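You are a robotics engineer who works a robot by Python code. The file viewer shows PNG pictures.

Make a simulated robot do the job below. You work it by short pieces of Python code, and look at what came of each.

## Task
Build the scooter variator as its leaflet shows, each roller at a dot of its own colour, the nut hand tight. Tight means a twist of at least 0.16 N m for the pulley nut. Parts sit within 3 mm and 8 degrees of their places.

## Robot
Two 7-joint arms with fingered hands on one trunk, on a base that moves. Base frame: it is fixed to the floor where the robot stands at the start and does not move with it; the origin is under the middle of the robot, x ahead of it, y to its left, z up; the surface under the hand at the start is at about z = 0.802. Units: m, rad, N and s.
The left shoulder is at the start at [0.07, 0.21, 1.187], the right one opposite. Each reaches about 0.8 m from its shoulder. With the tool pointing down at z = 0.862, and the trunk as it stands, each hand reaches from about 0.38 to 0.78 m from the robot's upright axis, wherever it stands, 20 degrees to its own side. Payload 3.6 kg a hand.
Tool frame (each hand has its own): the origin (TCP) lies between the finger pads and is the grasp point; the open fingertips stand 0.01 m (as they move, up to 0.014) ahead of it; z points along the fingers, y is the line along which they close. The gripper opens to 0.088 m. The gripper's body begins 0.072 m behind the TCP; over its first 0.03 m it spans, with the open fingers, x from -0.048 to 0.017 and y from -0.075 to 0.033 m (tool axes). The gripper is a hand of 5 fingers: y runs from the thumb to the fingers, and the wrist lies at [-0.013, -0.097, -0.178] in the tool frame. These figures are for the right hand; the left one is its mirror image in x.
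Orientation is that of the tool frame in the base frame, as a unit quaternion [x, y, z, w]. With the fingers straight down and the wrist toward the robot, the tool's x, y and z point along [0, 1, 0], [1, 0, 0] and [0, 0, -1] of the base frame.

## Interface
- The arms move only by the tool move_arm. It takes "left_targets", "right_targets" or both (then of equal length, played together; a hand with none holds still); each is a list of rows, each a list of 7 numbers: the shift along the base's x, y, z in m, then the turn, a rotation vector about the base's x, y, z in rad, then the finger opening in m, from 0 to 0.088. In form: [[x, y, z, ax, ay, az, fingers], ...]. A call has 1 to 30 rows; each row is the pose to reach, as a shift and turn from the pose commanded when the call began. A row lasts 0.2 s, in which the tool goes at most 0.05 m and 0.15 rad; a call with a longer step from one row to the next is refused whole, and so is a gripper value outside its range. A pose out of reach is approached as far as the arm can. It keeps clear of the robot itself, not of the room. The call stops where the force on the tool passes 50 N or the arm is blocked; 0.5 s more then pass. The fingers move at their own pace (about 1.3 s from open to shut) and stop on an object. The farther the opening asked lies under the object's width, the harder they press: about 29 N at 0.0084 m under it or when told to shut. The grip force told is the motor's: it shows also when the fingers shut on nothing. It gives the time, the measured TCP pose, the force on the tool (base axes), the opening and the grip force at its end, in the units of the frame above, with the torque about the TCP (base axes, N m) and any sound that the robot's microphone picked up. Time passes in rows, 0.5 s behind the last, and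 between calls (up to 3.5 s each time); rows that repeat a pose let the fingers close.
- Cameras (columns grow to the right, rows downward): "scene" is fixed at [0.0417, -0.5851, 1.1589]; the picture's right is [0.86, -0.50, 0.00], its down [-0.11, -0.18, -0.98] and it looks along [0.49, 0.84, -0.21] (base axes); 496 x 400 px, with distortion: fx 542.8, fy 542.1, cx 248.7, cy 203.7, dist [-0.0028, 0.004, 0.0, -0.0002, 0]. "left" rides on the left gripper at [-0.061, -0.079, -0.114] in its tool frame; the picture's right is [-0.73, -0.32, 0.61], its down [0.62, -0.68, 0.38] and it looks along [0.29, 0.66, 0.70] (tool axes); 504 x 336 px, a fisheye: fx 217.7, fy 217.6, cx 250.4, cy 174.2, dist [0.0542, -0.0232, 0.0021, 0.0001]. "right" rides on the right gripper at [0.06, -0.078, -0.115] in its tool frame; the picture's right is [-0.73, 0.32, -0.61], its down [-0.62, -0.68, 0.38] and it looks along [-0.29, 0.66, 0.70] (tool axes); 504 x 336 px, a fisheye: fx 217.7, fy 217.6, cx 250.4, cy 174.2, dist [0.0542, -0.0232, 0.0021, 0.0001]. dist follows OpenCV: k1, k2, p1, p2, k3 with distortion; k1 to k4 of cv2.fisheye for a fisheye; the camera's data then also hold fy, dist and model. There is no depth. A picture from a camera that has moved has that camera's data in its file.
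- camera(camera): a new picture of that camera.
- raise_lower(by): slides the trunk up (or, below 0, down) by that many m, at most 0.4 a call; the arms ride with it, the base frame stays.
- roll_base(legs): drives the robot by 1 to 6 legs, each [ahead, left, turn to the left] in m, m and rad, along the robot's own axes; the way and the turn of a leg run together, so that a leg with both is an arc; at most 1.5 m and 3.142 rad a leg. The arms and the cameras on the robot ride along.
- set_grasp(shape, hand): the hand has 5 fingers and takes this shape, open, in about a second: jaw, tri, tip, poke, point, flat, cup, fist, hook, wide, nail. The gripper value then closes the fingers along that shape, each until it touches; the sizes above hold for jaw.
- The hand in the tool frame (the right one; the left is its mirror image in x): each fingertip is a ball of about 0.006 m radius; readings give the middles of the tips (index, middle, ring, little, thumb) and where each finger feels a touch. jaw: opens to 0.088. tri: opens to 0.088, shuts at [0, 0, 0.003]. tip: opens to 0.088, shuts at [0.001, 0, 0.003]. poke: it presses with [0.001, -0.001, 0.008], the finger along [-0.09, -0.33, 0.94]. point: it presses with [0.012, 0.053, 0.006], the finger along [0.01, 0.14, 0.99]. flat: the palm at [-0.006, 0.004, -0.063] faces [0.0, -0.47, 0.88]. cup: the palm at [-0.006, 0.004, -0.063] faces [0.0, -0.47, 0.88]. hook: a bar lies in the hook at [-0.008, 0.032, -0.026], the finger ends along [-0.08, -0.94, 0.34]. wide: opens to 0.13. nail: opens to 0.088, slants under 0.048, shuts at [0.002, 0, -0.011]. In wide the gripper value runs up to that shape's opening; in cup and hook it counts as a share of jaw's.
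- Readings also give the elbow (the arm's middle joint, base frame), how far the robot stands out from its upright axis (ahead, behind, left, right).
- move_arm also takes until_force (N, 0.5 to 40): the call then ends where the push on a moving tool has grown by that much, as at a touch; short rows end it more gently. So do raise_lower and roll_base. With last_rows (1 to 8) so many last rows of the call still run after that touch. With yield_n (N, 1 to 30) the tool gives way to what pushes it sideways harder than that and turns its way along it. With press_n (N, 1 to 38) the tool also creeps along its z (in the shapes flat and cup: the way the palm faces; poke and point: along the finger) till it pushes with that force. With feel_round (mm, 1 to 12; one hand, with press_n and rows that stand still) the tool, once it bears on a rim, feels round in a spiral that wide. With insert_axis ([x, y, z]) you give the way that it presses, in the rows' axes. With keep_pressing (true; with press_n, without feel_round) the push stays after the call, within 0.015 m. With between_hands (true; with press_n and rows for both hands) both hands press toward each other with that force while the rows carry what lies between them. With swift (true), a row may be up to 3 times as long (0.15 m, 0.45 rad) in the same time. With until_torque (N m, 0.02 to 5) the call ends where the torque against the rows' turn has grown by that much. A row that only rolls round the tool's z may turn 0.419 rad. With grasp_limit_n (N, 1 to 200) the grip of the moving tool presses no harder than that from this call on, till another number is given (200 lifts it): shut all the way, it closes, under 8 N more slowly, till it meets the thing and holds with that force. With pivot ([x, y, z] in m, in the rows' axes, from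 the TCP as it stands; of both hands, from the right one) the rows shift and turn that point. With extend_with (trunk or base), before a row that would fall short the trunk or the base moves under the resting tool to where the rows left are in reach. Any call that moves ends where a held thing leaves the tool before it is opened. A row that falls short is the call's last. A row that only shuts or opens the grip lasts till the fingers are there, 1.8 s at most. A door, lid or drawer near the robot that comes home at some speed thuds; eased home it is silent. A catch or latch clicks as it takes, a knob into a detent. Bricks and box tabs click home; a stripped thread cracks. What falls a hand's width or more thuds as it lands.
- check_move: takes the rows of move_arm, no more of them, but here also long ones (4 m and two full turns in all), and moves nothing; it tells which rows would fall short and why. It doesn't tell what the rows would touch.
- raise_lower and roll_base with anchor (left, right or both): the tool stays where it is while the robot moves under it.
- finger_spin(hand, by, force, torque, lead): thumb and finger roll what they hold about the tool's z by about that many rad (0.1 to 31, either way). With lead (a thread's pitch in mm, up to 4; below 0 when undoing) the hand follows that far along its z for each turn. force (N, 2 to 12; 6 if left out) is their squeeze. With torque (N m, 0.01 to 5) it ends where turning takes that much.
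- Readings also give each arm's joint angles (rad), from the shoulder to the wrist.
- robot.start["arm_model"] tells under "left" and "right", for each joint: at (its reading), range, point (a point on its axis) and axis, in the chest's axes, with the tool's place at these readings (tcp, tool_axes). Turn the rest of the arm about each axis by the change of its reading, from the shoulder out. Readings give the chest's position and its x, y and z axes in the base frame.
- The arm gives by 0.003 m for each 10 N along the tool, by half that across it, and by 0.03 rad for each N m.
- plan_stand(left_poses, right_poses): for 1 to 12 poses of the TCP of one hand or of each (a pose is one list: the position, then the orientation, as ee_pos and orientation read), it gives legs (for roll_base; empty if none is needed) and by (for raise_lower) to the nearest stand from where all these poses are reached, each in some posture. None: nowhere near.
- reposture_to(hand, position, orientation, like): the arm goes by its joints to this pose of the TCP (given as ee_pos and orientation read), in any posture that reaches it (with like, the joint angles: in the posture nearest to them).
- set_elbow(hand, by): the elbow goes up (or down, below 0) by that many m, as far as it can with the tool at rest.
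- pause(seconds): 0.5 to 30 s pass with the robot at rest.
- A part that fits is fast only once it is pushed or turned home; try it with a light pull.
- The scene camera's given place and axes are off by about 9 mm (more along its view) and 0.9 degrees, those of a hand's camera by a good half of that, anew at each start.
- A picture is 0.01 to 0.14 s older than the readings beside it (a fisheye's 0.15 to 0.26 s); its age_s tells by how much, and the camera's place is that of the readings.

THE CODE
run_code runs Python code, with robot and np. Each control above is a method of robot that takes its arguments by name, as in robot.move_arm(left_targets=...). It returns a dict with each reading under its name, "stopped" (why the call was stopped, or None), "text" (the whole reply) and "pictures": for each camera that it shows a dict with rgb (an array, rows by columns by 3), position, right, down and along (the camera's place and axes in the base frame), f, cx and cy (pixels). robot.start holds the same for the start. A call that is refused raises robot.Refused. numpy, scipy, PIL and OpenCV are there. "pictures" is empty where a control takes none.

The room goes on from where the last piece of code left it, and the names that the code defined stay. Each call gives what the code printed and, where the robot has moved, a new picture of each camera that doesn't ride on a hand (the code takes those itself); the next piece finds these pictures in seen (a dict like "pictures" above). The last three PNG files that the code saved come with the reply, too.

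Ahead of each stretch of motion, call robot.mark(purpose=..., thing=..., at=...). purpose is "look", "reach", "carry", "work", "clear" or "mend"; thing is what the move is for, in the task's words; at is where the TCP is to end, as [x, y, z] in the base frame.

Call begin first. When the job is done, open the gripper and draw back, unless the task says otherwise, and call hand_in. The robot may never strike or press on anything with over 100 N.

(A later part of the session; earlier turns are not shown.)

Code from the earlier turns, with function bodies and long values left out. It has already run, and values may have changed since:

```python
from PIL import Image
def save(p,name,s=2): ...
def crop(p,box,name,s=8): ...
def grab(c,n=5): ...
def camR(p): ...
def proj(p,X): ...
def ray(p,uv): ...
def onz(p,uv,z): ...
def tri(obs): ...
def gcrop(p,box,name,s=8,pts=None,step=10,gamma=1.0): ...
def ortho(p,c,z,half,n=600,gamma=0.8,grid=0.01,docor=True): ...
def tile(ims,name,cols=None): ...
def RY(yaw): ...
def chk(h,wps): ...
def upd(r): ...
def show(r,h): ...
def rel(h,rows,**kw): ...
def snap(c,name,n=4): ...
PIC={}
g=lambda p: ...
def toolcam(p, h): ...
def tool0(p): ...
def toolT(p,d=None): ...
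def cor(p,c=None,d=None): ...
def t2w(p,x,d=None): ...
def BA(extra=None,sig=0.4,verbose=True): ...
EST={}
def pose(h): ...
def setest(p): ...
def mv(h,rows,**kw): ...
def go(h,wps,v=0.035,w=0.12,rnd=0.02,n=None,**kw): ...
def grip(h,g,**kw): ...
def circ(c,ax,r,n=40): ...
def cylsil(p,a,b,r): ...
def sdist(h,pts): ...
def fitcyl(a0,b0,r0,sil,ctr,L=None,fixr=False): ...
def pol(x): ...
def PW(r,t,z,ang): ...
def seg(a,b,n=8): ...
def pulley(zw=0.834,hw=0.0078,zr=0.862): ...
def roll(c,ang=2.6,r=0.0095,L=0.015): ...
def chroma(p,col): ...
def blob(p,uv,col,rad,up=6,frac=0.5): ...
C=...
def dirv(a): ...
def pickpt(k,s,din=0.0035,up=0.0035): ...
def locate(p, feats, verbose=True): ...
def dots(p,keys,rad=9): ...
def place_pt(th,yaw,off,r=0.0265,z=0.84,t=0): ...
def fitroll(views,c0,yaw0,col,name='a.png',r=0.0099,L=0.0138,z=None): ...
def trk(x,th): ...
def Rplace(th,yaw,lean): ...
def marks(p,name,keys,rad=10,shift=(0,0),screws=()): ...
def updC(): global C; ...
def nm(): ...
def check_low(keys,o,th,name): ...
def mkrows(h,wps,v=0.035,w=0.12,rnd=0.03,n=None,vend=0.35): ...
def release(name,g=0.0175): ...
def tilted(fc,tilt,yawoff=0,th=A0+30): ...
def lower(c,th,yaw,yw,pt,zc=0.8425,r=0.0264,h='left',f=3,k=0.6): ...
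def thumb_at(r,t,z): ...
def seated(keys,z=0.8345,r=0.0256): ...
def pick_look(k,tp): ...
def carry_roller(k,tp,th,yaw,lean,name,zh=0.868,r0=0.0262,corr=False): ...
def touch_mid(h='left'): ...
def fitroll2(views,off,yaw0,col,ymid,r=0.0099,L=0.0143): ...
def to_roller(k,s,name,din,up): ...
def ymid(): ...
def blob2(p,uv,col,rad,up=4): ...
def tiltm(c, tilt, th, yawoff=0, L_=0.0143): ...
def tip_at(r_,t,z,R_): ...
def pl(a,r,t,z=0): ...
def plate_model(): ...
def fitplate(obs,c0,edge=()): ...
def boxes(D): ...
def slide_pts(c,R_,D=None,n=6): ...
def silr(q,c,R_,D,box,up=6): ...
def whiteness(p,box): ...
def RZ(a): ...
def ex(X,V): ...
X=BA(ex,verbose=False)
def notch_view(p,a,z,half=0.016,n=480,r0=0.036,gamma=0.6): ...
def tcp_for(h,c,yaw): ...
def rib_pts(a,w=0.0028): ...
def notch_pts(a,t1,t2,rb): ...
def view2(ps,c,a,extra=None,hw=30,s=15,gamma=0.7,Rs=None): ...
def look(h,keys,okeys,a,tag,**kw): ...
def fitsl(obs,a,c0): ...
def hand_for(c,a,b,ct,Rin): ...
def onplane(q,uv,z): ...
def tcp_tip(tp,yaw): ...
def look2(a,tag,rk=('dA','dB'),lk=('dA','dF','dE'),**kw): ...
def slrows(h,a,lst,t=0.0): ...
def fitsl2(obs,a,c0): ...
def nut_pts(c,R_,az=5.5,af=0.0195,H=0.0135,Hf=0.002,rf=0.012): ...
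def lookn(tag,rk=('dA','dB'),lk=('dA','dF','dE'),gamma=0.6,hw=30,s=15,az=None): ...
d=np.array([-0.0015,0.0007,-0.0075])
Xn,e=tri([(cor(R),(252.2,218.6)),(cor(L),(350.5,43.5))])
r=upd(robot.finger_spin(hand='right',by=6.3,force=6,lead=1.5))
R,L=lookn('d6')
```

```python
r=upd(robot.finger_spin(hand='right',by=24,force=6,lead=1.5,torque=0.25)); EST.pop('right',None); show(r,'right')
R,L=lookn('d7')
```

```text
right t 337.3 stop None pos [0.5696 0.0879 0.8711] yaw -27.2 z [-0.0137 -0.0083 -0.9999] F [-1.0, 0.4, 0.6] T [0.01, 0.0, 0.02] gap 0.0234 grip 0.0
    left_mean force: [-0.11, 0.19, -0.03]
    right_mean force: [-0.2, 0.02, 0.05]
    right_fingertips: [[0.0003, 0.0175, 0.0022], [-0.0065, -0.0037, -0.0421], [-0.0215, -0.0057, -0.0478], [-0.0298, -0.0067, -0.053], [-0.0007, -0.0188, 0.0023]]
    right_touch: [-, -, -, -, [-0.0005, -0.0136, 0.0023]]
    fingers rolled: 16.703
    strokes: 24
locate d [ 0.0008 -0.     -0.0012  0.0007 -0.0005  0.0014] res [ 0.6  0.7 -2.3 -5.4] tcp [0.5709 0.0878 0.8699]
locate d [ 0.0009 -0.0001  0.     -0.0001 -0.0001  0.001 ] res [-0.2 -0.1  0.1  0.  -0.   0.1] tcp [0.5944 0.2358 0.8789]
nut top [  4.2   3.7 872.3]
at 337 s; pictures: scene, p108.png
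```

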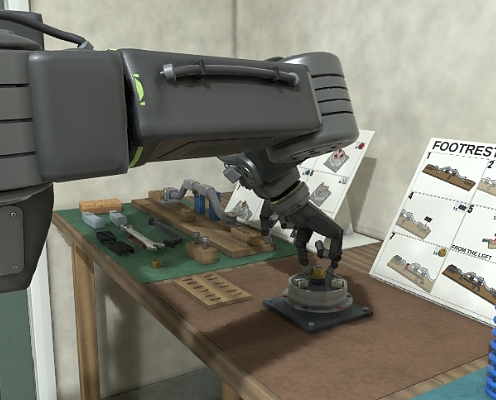

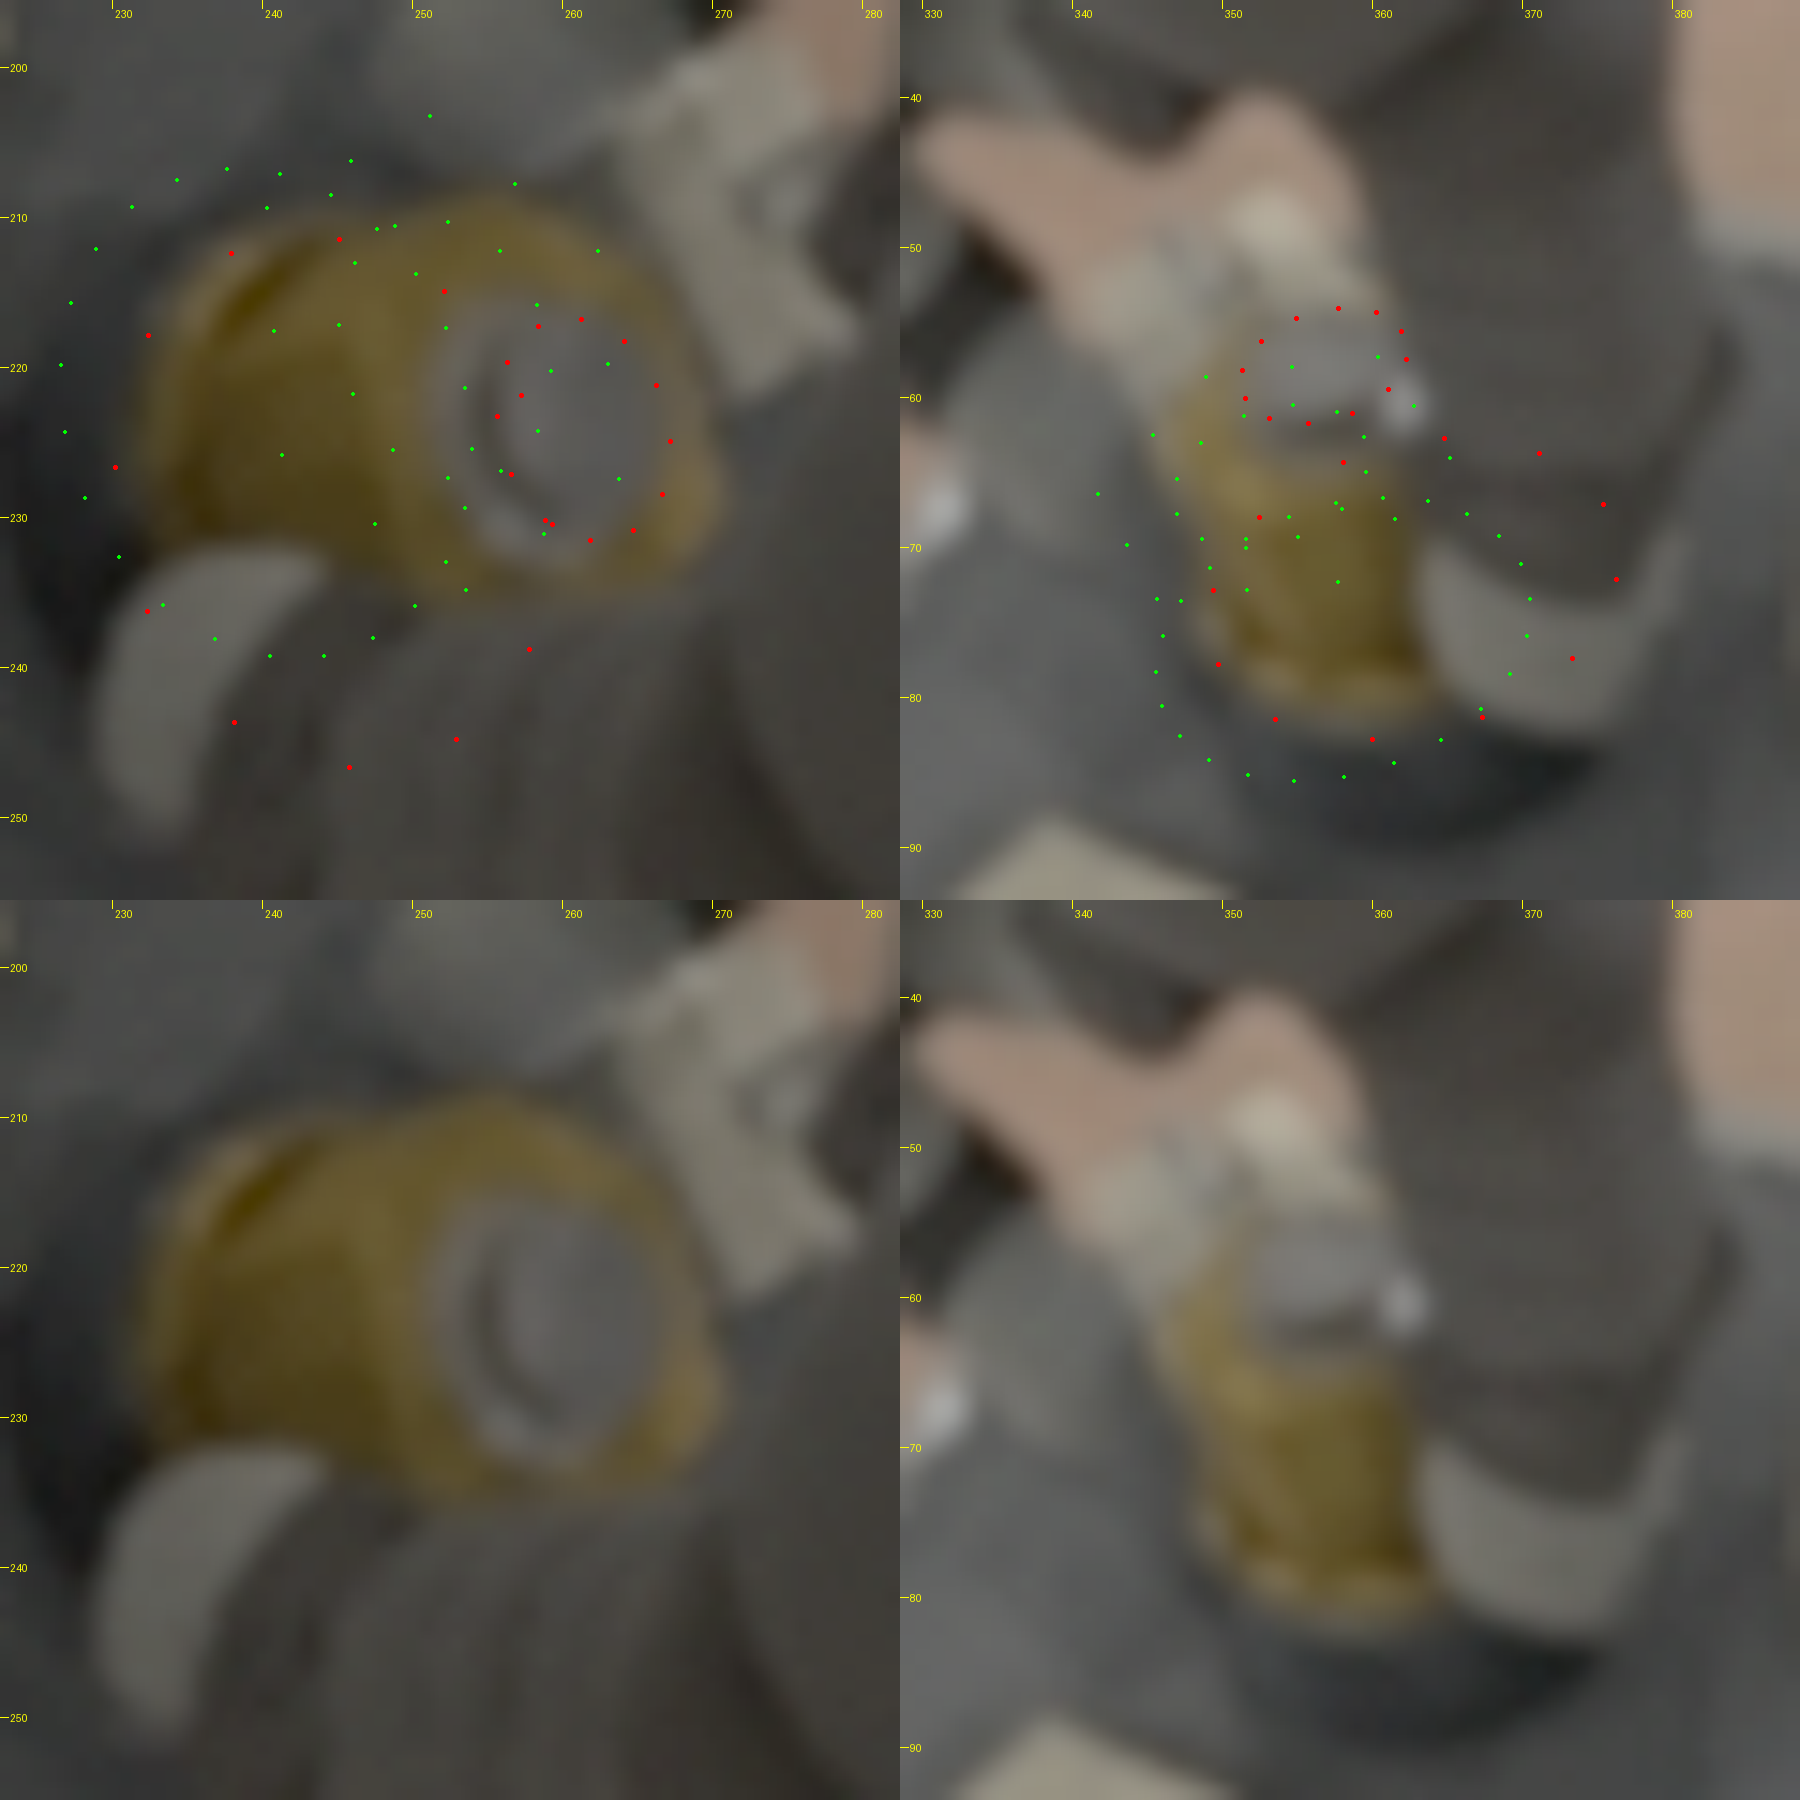

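```python
print(r['text'])
tile([Image.fromarray(p['rgb']).resize((1000,667),Image.BICUBIC) for p in (L,R)],nm())
S=snap('scene','d7s'); u2,v2=proj(cor(S),X['shaft']-[0,0,0.012])[0].astype(int)
tile([gcrop(S,(u2-35,v2-30,u2+35,v2+30),None,13,gamma=0.6),gcrop(PIC['S_a0'],(u2-35,v2-30,u2+35,v2+30),None,13,gamma=0.8)],nm())
```

```text
time: 337.3
left_ee_pos: [0.5933, 0.2365, 0.8786]
left_orientation: [0.887, 0.463, -0.002, 0.0]
left_force: [0.5, -0.1, 0.2]
left_mean force: [-0.11, 0.19, -0.03]
left_ft_torque: [0.03, 0.04, -0.01]
left_finger_gap: 0.0376
left_finger_force: 0.0
left_shape: tip
left_fingertips: [[-0.0012, 0.0253, 0.0039], [0.0073, -0.0042, -0.0398], [0.021, -0.006, -0.0472], [0.0299, -0.0069, -0.0517], [-0.0001, -0.0258, 0.0031]]
left_joint angles: [1.724, 0.904, -2.059, 1.566, 1.663, -0.559, 0.017]
left_elbow: [0.2802, 0.434, 1.1587]
right_ee_pos: [0.5696, 0.0879, 0.8711]
right_orientation: [0.854, 0.521, -0.008, 0.0]
right_force: [-1.0, 0.4, 0.6]
right_mean force: [-0.2, 0.02, 0.05]
right_ft_torque: [0.01, 0.0, 0.02]
right_finger_gap: 0.0234
right_finger_force: 0.0
right_shape: tip
right_fingertips: [[0.0003, 0.0175, 0.0022], [-0.0065, -0.0037, -0.0421], [-0.0215, -0.0057, -0.0478], [-0.0298, -0.0067, -0.053], [-0.0007, -0.0188, 0.0023]]
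right_touch: [-, -, -, -, [-0.0005, -0.0136, 0.0023]]
right_joint angles: [1.602, -0.155, -1.943, 1.157, 1.126, -1.417, 1.904]
right_elbow: [0.3707, -0.137, 1.1378]
trunk travel left (down, up): [-0.678, 0.262]
robot x, y, heading: [-0.0006, -0.004, -0.004]
stands out: [0.64, 0.267, 0.512, 0.27]
chest position: [0.004, 0.0014, 1.1411]
chest axes: [[1.0, 0.0, -0.0032], [0.0, 1.0, -0.0016], [0.0032, 0.0016, 1.0]]
fingers rolled: 16.703
strokes: 24
at 337 s; pictures: p109.png, p110.png
```

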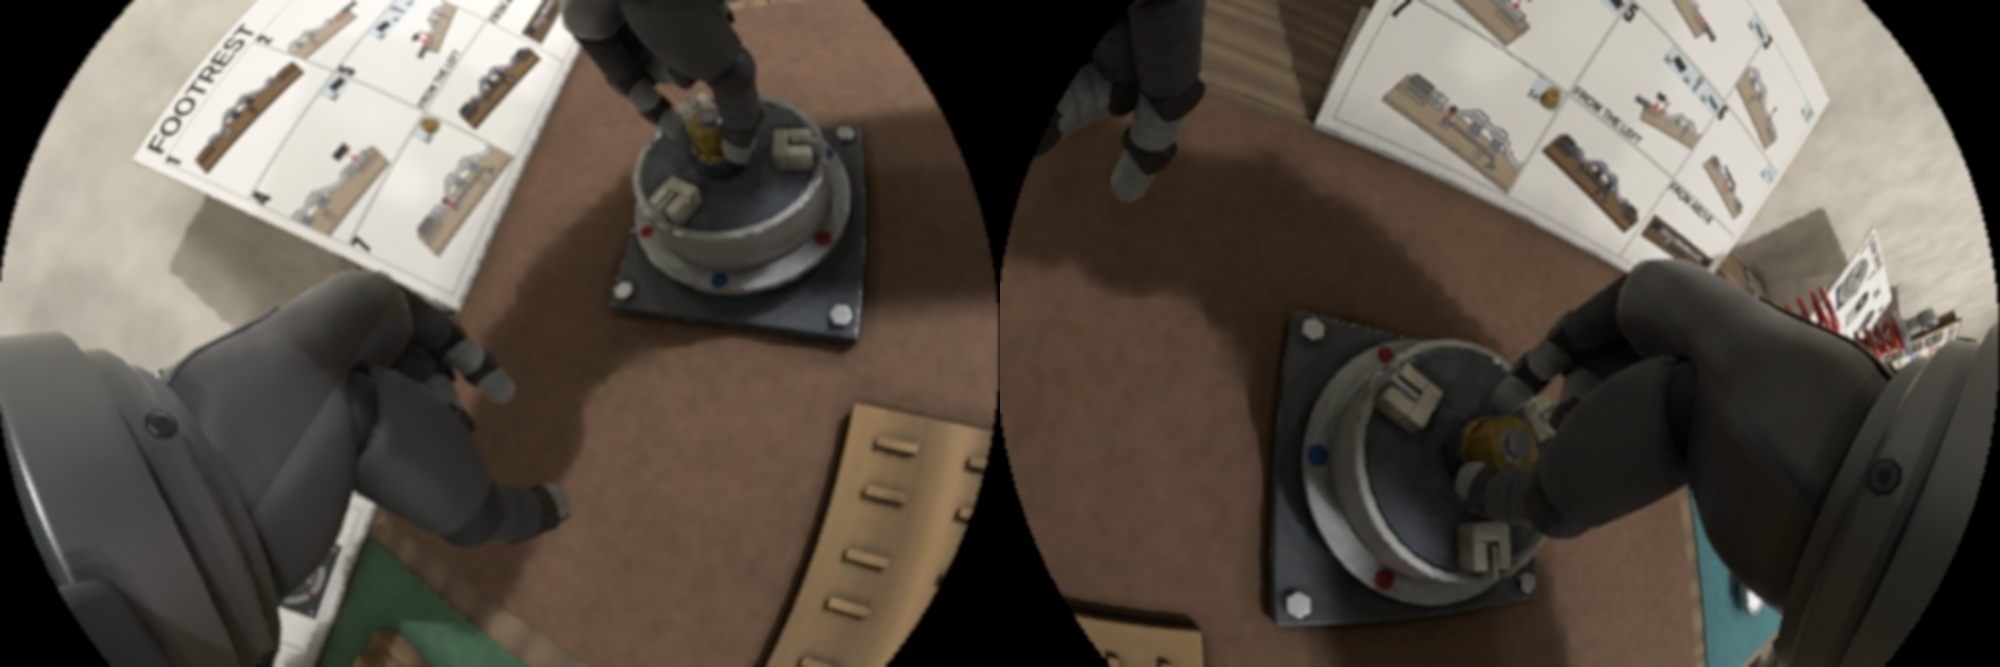

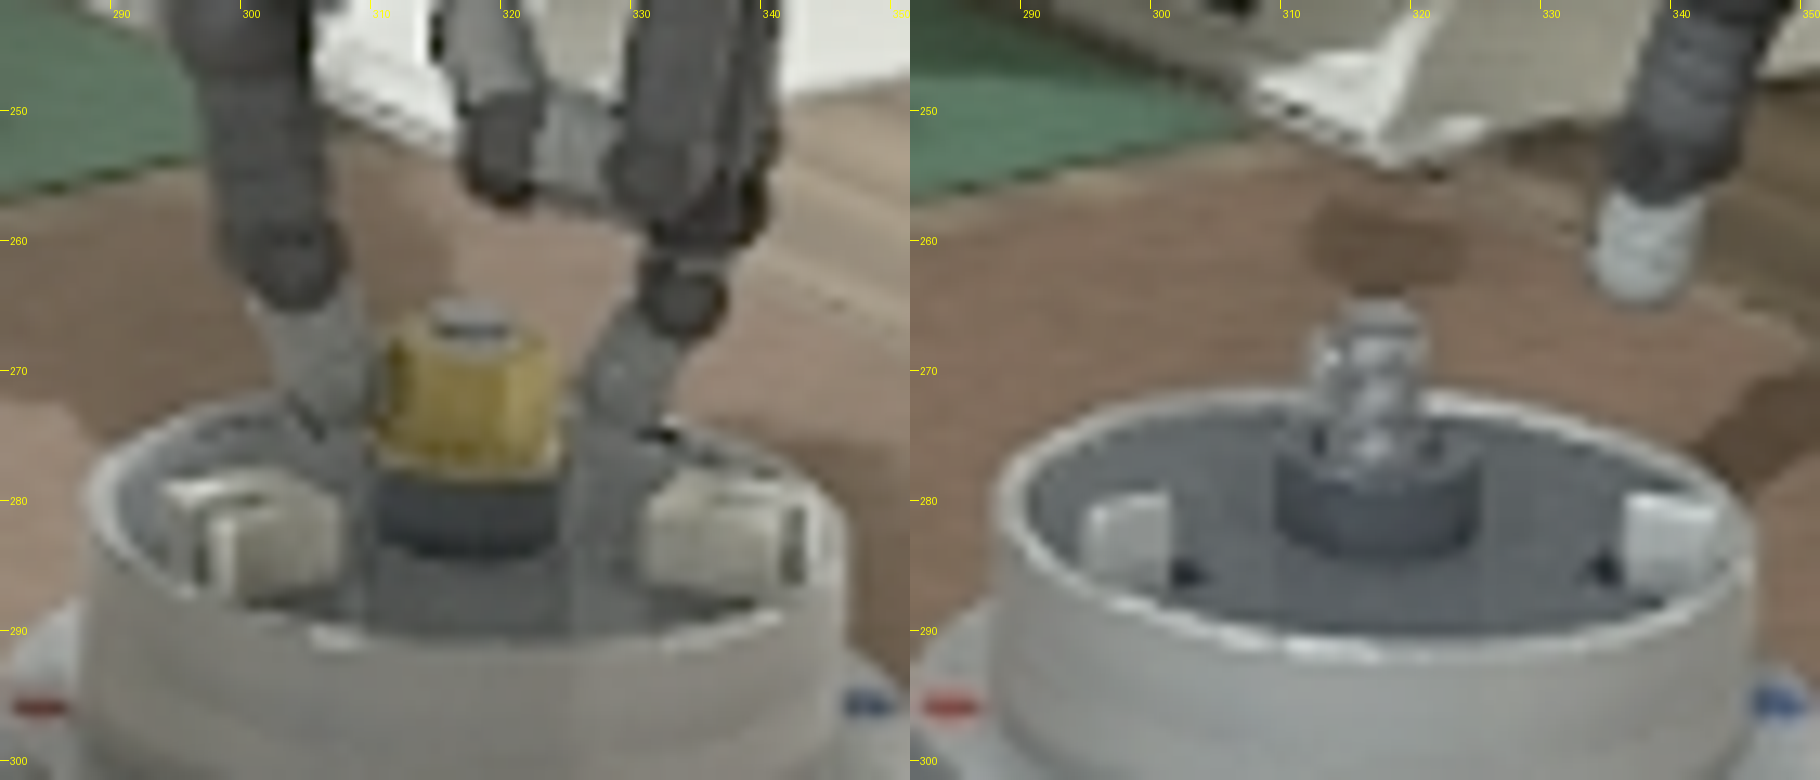

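```python
locate(R,dots(R,['dA','dF','dE']))
ims=[ortho(p,C,z,0.018,600,0.5,0.005) for p,z in ((R,0.874),(L,0.874),(PIC['d6r'],0.878))]
tile(ims,nm())
print(robot.start['arm_model']['right'] if 0 else [j['range'] for j in robot.start['arm_model']['right']['joints']] if 'joints' in robot.start['arm_model']['right'] else robot.start['arm_model']['right'])
```

```text
locate d [ 0.0001 -0.0003 -0.001  -0.0002  0.0003  0.0004] res [ 0.1 -0.3 -0.   0.  -0.2  0.3] tcp [0.5702 0.0875 0.8702]
{'at': [1.86715, 0.76201, -1.57656, 1.87012, 1.25227, -1.41232, 1.13499], 'range': [[-1.15192, 2.96706], [-0.40143, 2.56563], [-2.56563, 2.56563], [0.03491, 2.51327], [-2.86234, 2.86234], [-1.41372, 1.41372], [-3.00197, 3.00197]], 'point': [[0.0673, -0.1431, 0.0002], [0.0673, -0.211, 0.0002], [0.1309, -0.2745, 0.0197], [0.2986, -0.4018, 0.0711], [0.3634, -0.3314, 0.0905], [0.4482, -0.1542, 0.1156], [0.4815, -0.1542, 0.0718]], 'axis': [[0.0, -1.0, -0.0006], [0.2943, 0.0006, -0.9557], [0.6914, -0.6905, 0.2125], [-0.2905, 0.0036, 0.9569], [0.4282, 0.8948, 0.1266], [0.7217, -0.423, 0.5479], [0.6046, -0.0002, -0.7965]], 'slides': [False, False, False, False, False, False, False], 'tcp': [0.5458, -0.1416, -0.0619], 'tool_axes': [[0.0008, 1.0, 0.0004], [1.0, -0.0008, 0.0035], [0.0035, 0.0004, -1.0]]}
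at 337 s; pictures: p111.png
```

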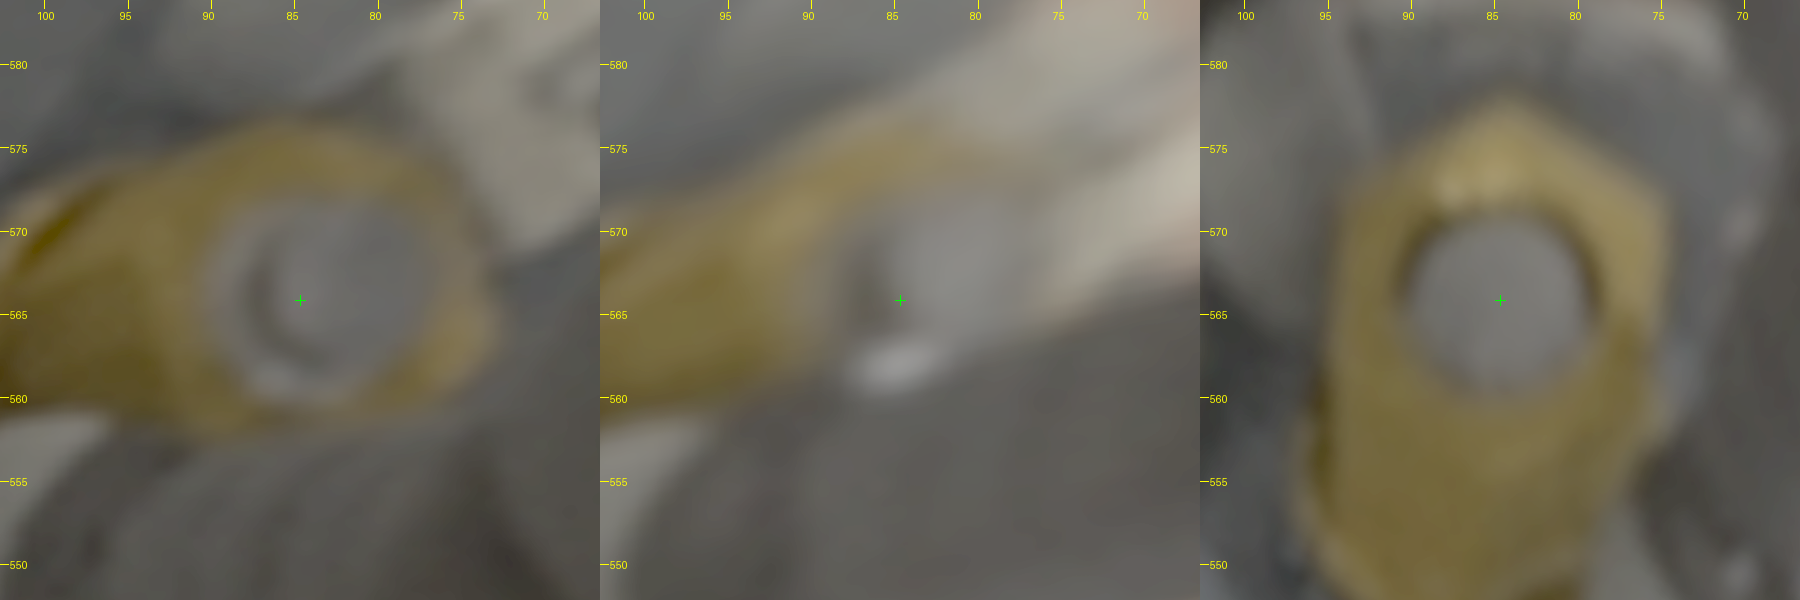

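```python
setest(R); p0=pose('right')[0]
pg=np.r_[C,0.8718]+0.0004*dirv(43)
robot.mark(purpose='reach',thing='pulley nut',at=list(pg))
r=go('right',[(pg+[0,0,0.0005],-22,0.032),(pg+[0,0,0.0005],10,0.034),(pg,43,0.030)],v=0.004,w=0.14,rnd=0.001)
cn=np.array([0,-0.0004,-0.0028])
R,L=lookn('d8')
tile([ortho(p,C,0.8747,0.018,600,0.5,0.005) for p in (R,L)],nm())
```

```text
meas-cmd mm [-0.3  0.2  0.1] rot [ 0.0026  0.001  -0.0023]
right t 340.5 stop None pos [0.5661 0.085  0.8718] yaw 43.0 z [-0.0003  0.0008 -1.    ] F [0.4, 0.6, -0.1] T [0.0, -0.01, 0.02] gap 0.0295 grip 0.1
    right_fingertips: [[0.0002, 0.0204, 0.0036], [-0.0068, -0.0034, -0.0404], [-0.0216, -0.0061, -0.0465], [-0.0316, -0.0076, -0.0518], [0.0, -0.0205, 0.0026]]
    right joints allow a turn about the tool's z of: [1.571, -1.222]
locate d [ 0.0014  0.0002  0.0001 -0.     -0.0003  0.0002] res [ 0.   0.1  0.1 -0.1] tcp [0.5673 0.0852 0.872 ]
locate d [ 0.0008 -0.0002  0.0001 -0.0001 -0.      0.0008] res [-0.2 -0.1  0.  -0.   0.   0.1] tcp [0.5943 0.2358 0.8788]
nut top [  1.2   0.3 874.8]
at 340 s; pictures: scene, p112.png, p113.png
```

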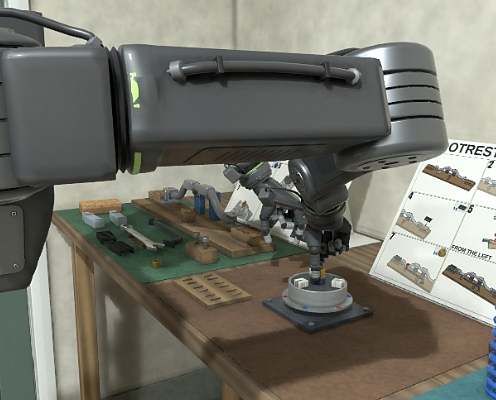

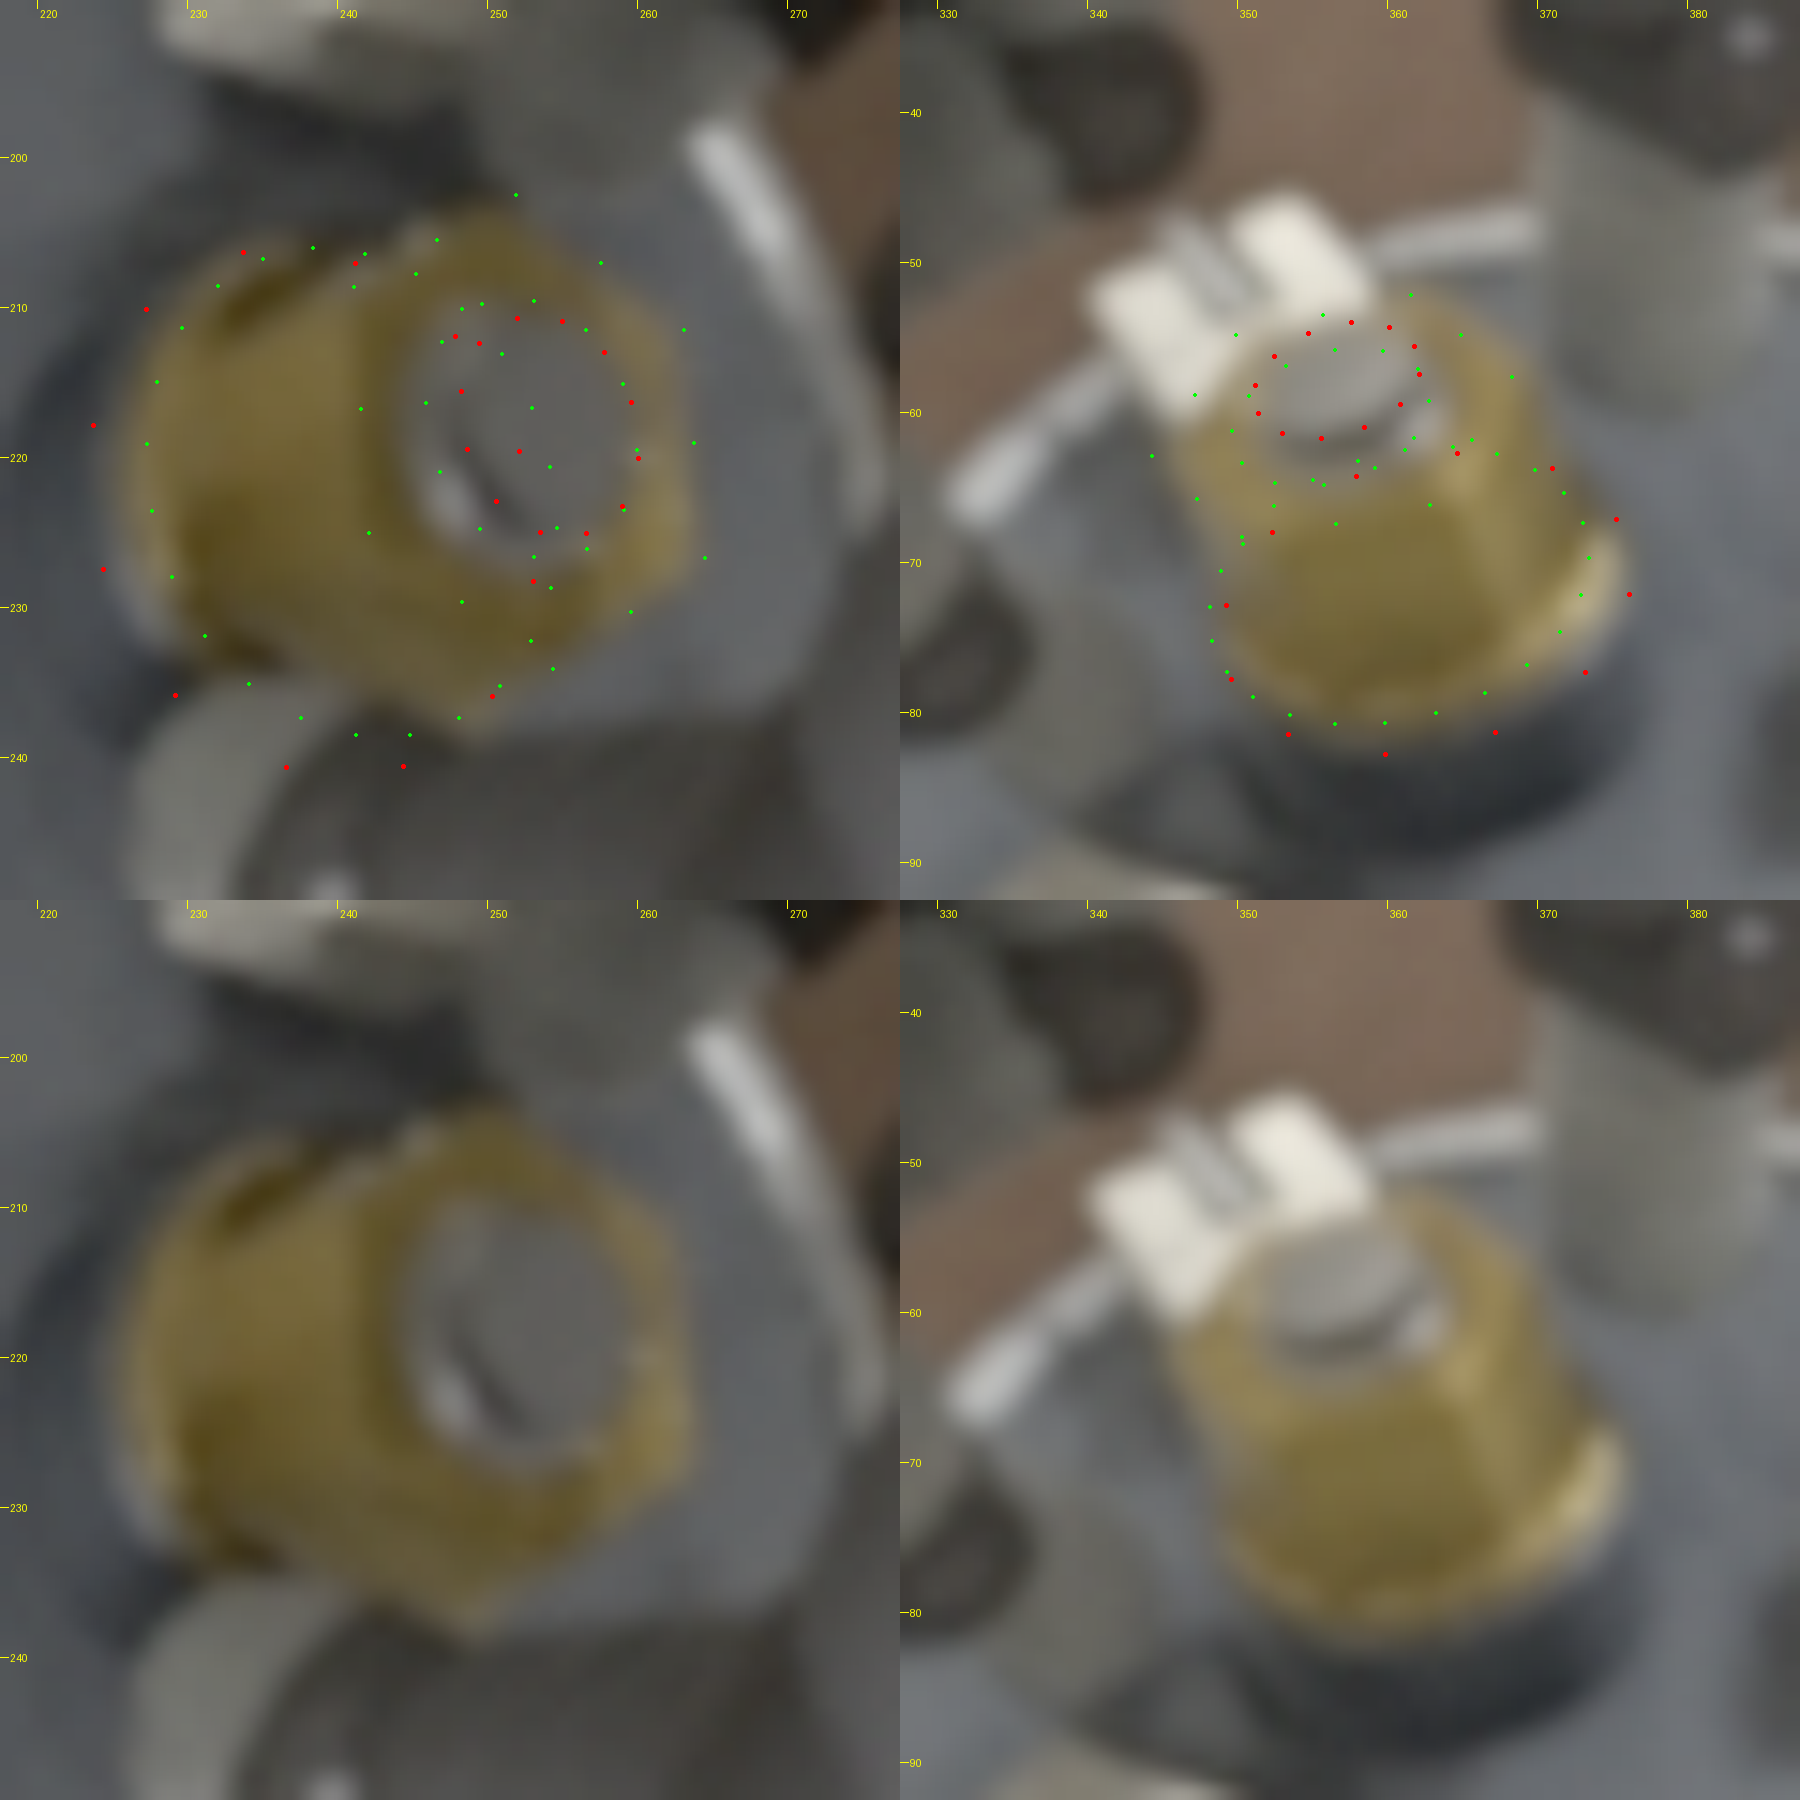

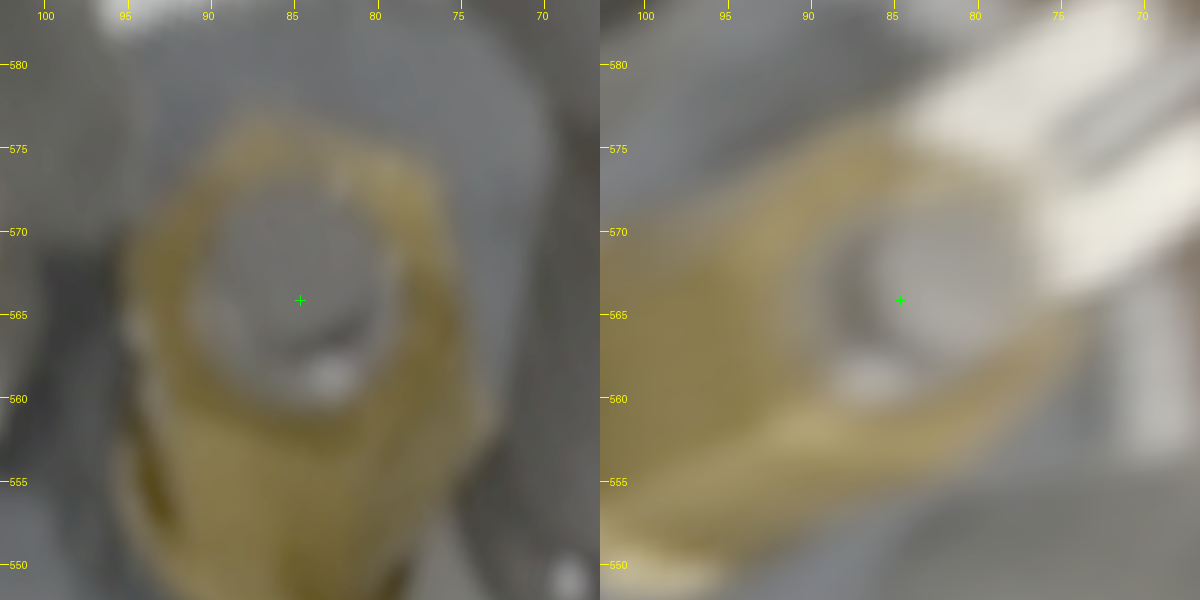

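```python
robot.mark(purpose='work',thing='pulley nut',at=list(pg))
r=mv('right',[[-0.0009,-0.0002,0,0,0,0,0.024],[-0.0009,-0.0002,0,0,0,0,0.0],[-0.0009,-0.0002,0,0,0,0,0.0]],grasp_limit_n=30)
Rg=snap('right','e0r'); Lg=snap('left','e0l')
r=mv('right',[[0,0,0,0,0,-0.04*k,0] for k in range(1,24)],until_torque=0.22)
Rt_=snap('right','e1r'); Lt=snap('left','e1l')
tile([gcrop(p,(215,185,285,255),None,12,gamma=0.6) for p in (Rg,Rt_)]+[gcrop(p,(325,30,395,100),None,12,gamma=0.6) for p in (Lg,Lt)],nm(),2)
```

```text
meas-cmd mm [-0.2  0.3  1.1] rot [ 0.0008  0.0034 -0.0016]
right t 342.2 stop None pos [0.5651 0.0849 0.8722] yaw 42.9 z [-0.0013  0.001  -1.    ] F [-0.3, -2.2, -0.1] T [0.0, 0.0, -0.02] gap 0.0168 grip 29.2
    left_mean force: [-0.03, 0.11, 0.16]
    right_mean force: [-0.67, -1.79, -0.08]
    right_fingertips: [[0.0011, 0.0121, 0.0019], [-0.0069, -0.0034, -0.0456], [-0.0196, -0.0072, -0.0526], [-0.0307, -0.0067, -0.0567], [0.0006, -0.0136, 0.001]]
    right_touch: [[0.0003, 0.0093, 0.0027], -, -, -, [0.0, -0.0097, 0.0012]]
    right joints allow a turn about the tool's z of: [1.571, -1.222]
right t 346.6 stop stopped in row 14 (right hand): the torque grew by the amount asked; the commanded pose is now the measured one pos [0.5648 0.0854 0.873 ] yaw 12.9 z [-0.0069 -0.0022 -1.    ] F [0.3, 0.3, 0.1] T [0.03, -0.01, 0.23] gap 0.015 grip 28.8
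    right_fingertips: [[0.0011, 0.0121, 0.0019], [-0.0073, -0.002, -0.0506], [-0.0215, -0.004, -0.055], [-0.0308, -0.0042, -0.0589], [-0.0006, -0.0132, 0.001]]
    right_touch: [[0.0, 0.0095, 0.0022], -, -, -, [-0.0002, -0.0104, 0.0004]]
    right joints allow a turn about the tool's z of: [1.047, -1.745]
    stopped in row 14 (right hand): the torque grew by the amount asked; the commanded pose is now the measured one
at 347 s; pictures: scene, p114.png
```

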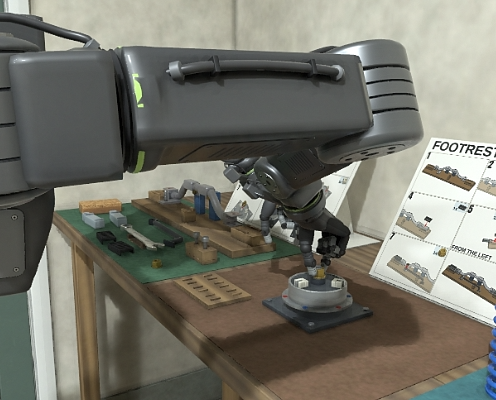

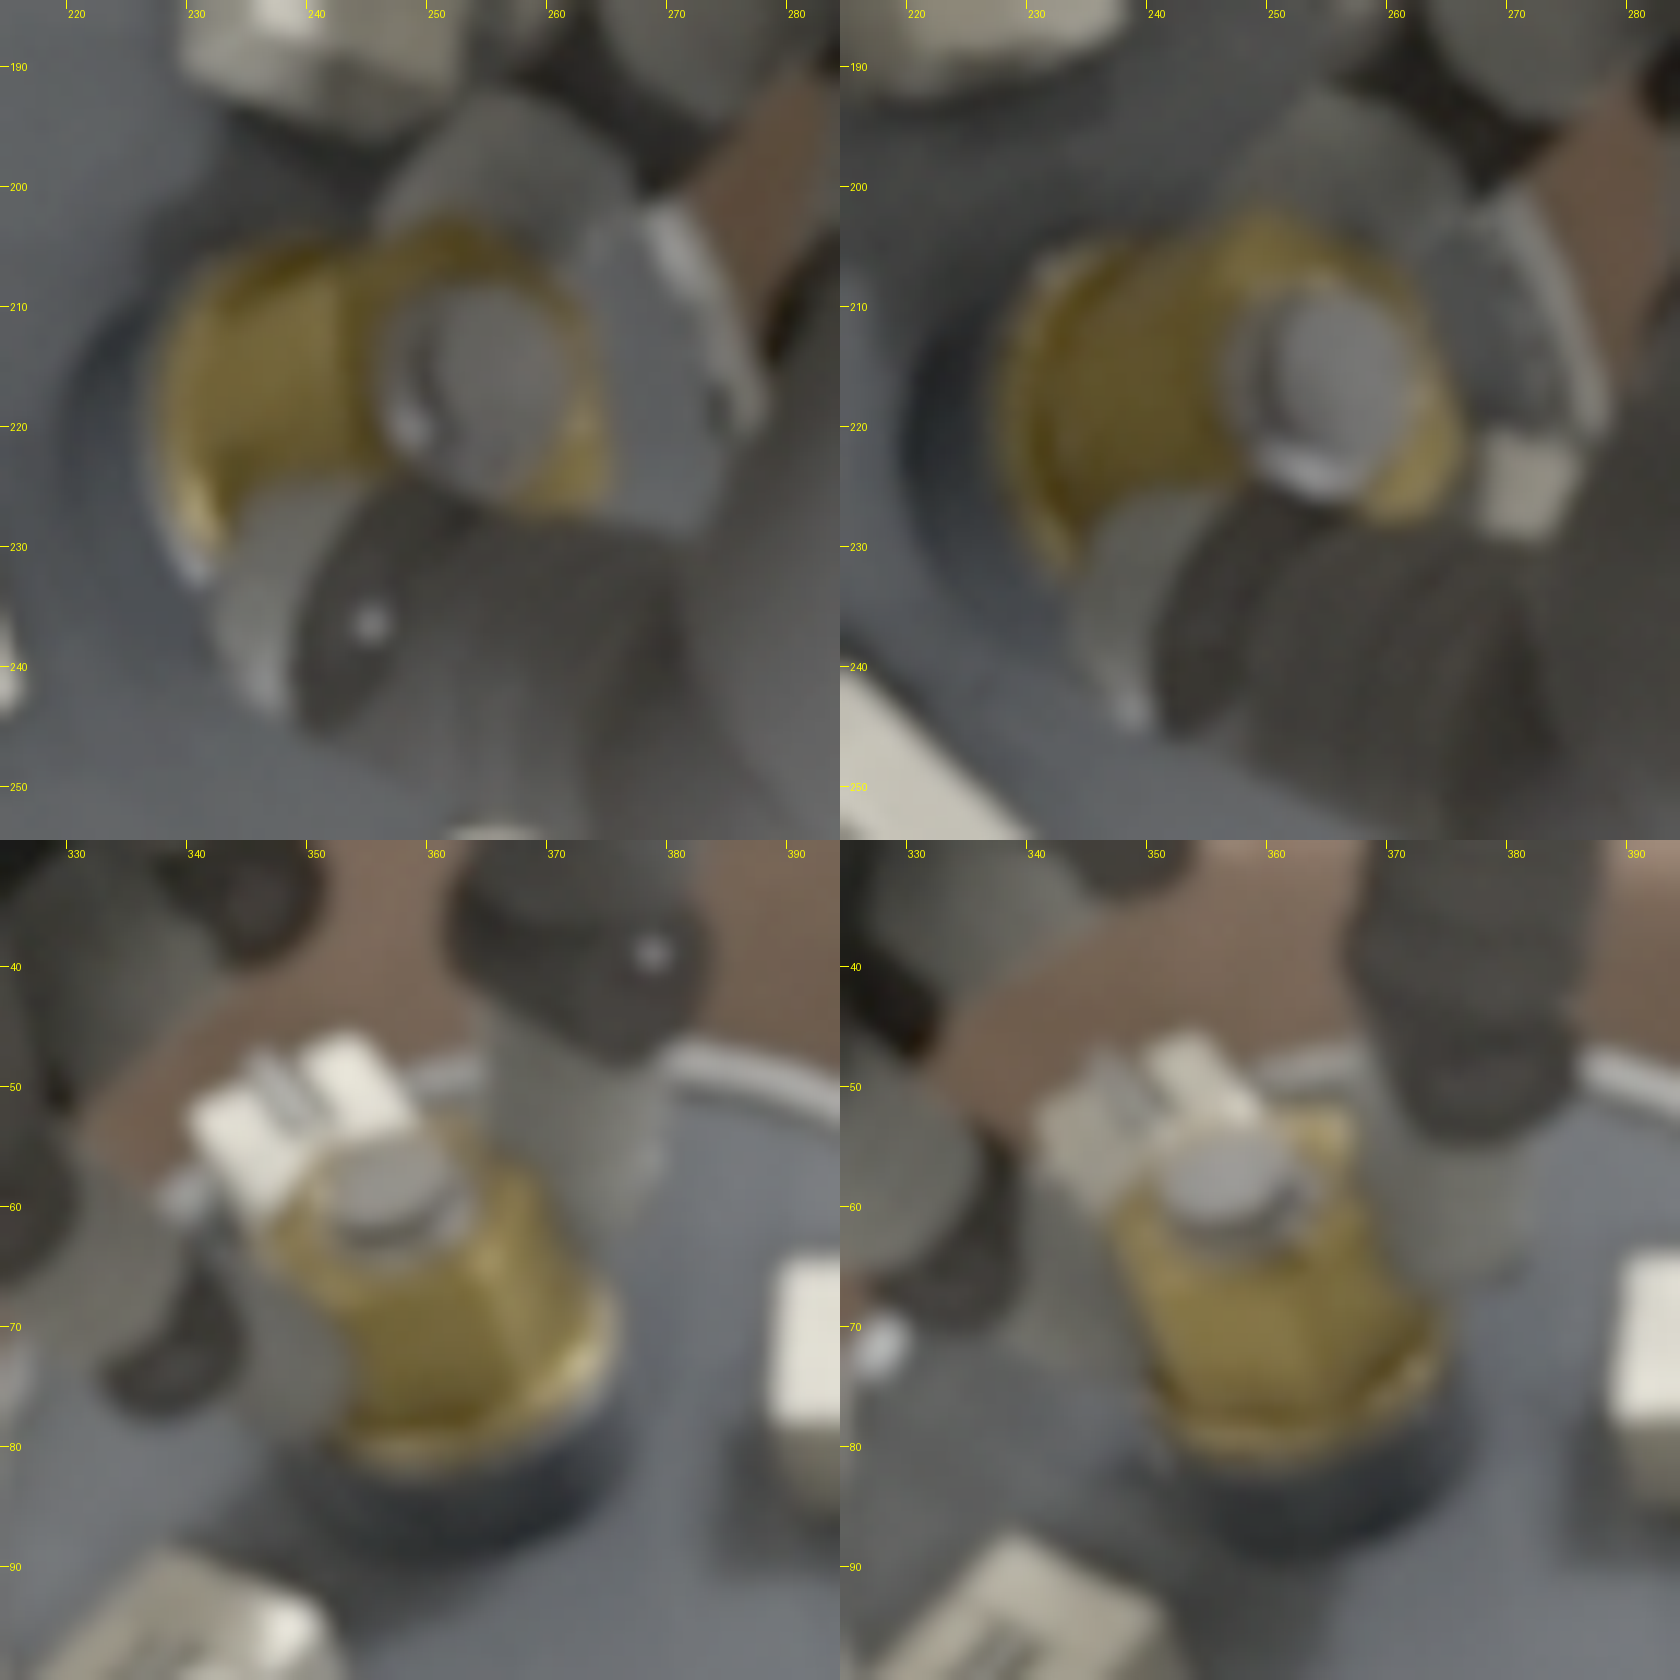

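```python
p0=pose('right')[0]
robot.mark(purpose='clear',thing='pulley nut',at=[0.55,-0.06,0.94])
r=mv('right',[[0,0,0,0,0,0,0.032]])
r=go('right',[(p0+[0,0,0.012],12.9,0.034),(p0+[0,-0.002,0.035],12.9,0.045),((0.56,-0.02,0.935),20,0.088),((0.55,-0.06,0.94),25,0.088)],v=0.025,rnd=0.01)
L=snap('left','f0l'); R=snap('right','f0r'); S=snap('scene','f0s')
tile([Image.fromarray(p['rgb']).resize((1000,667),Image.BICUBIC) for p in (L,R)],nm())
```

```text
meas-cmd mm [ 0.1 -0.4  0.2] rot [ 0.0012  0.0016 -0.    ]
right t 348.3 stop None pos [0.5648 0.0853 0.8731] yaw 12.9 z [-0.0073 -0.0018 -1.    ] F [0.0, 0.4, -1.1] T [0.01, -0.01, 0.0] gap 0.0312 grip 0.1
    left_mean force: [-0.14, -0.04, -0.09]
    right_mean force: [0.37, -0.16, -0.02]
    right_fingertips: [[0.0, 0.0218, 0.0042], [-0.0075, -0.0026, -0.0406], [-0.0213, -0.007, -0.0475], [-0.0302, -0.0058, -0.053], [0.0006, -0.0235, 0.0025]]
    right joints allow a turn about the tool's z of: [1.047, -1.745]
   meas-cmd mm [-1.  -0.8 -1.4] rot [ 0.0045 -0.0005  0.0001]
right t 350.8 stop None pos [ 0.5497 -0.0602  0.9396] yaw 25.0 z [ 0.0001  0.0013 -1.    ] F [-0.1, 0.4, 0.0] T [0.01, -0.01, 0.01] gap 0.0831 grip 0.1
    right_fingertips: [[0.0004, 0.0486, 0.0023], [-0.0075, -0.0026, -0.0406], [-0.0211, -0.0066, -0.0473], [-0.0309, -0.0063, -0.052], [0.0003, -0.05, 0.0008]]
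    right joints allow a turn about the tool's z of: [1.92, -1.745]
at 351 s; pictures: scene, p115.png
```

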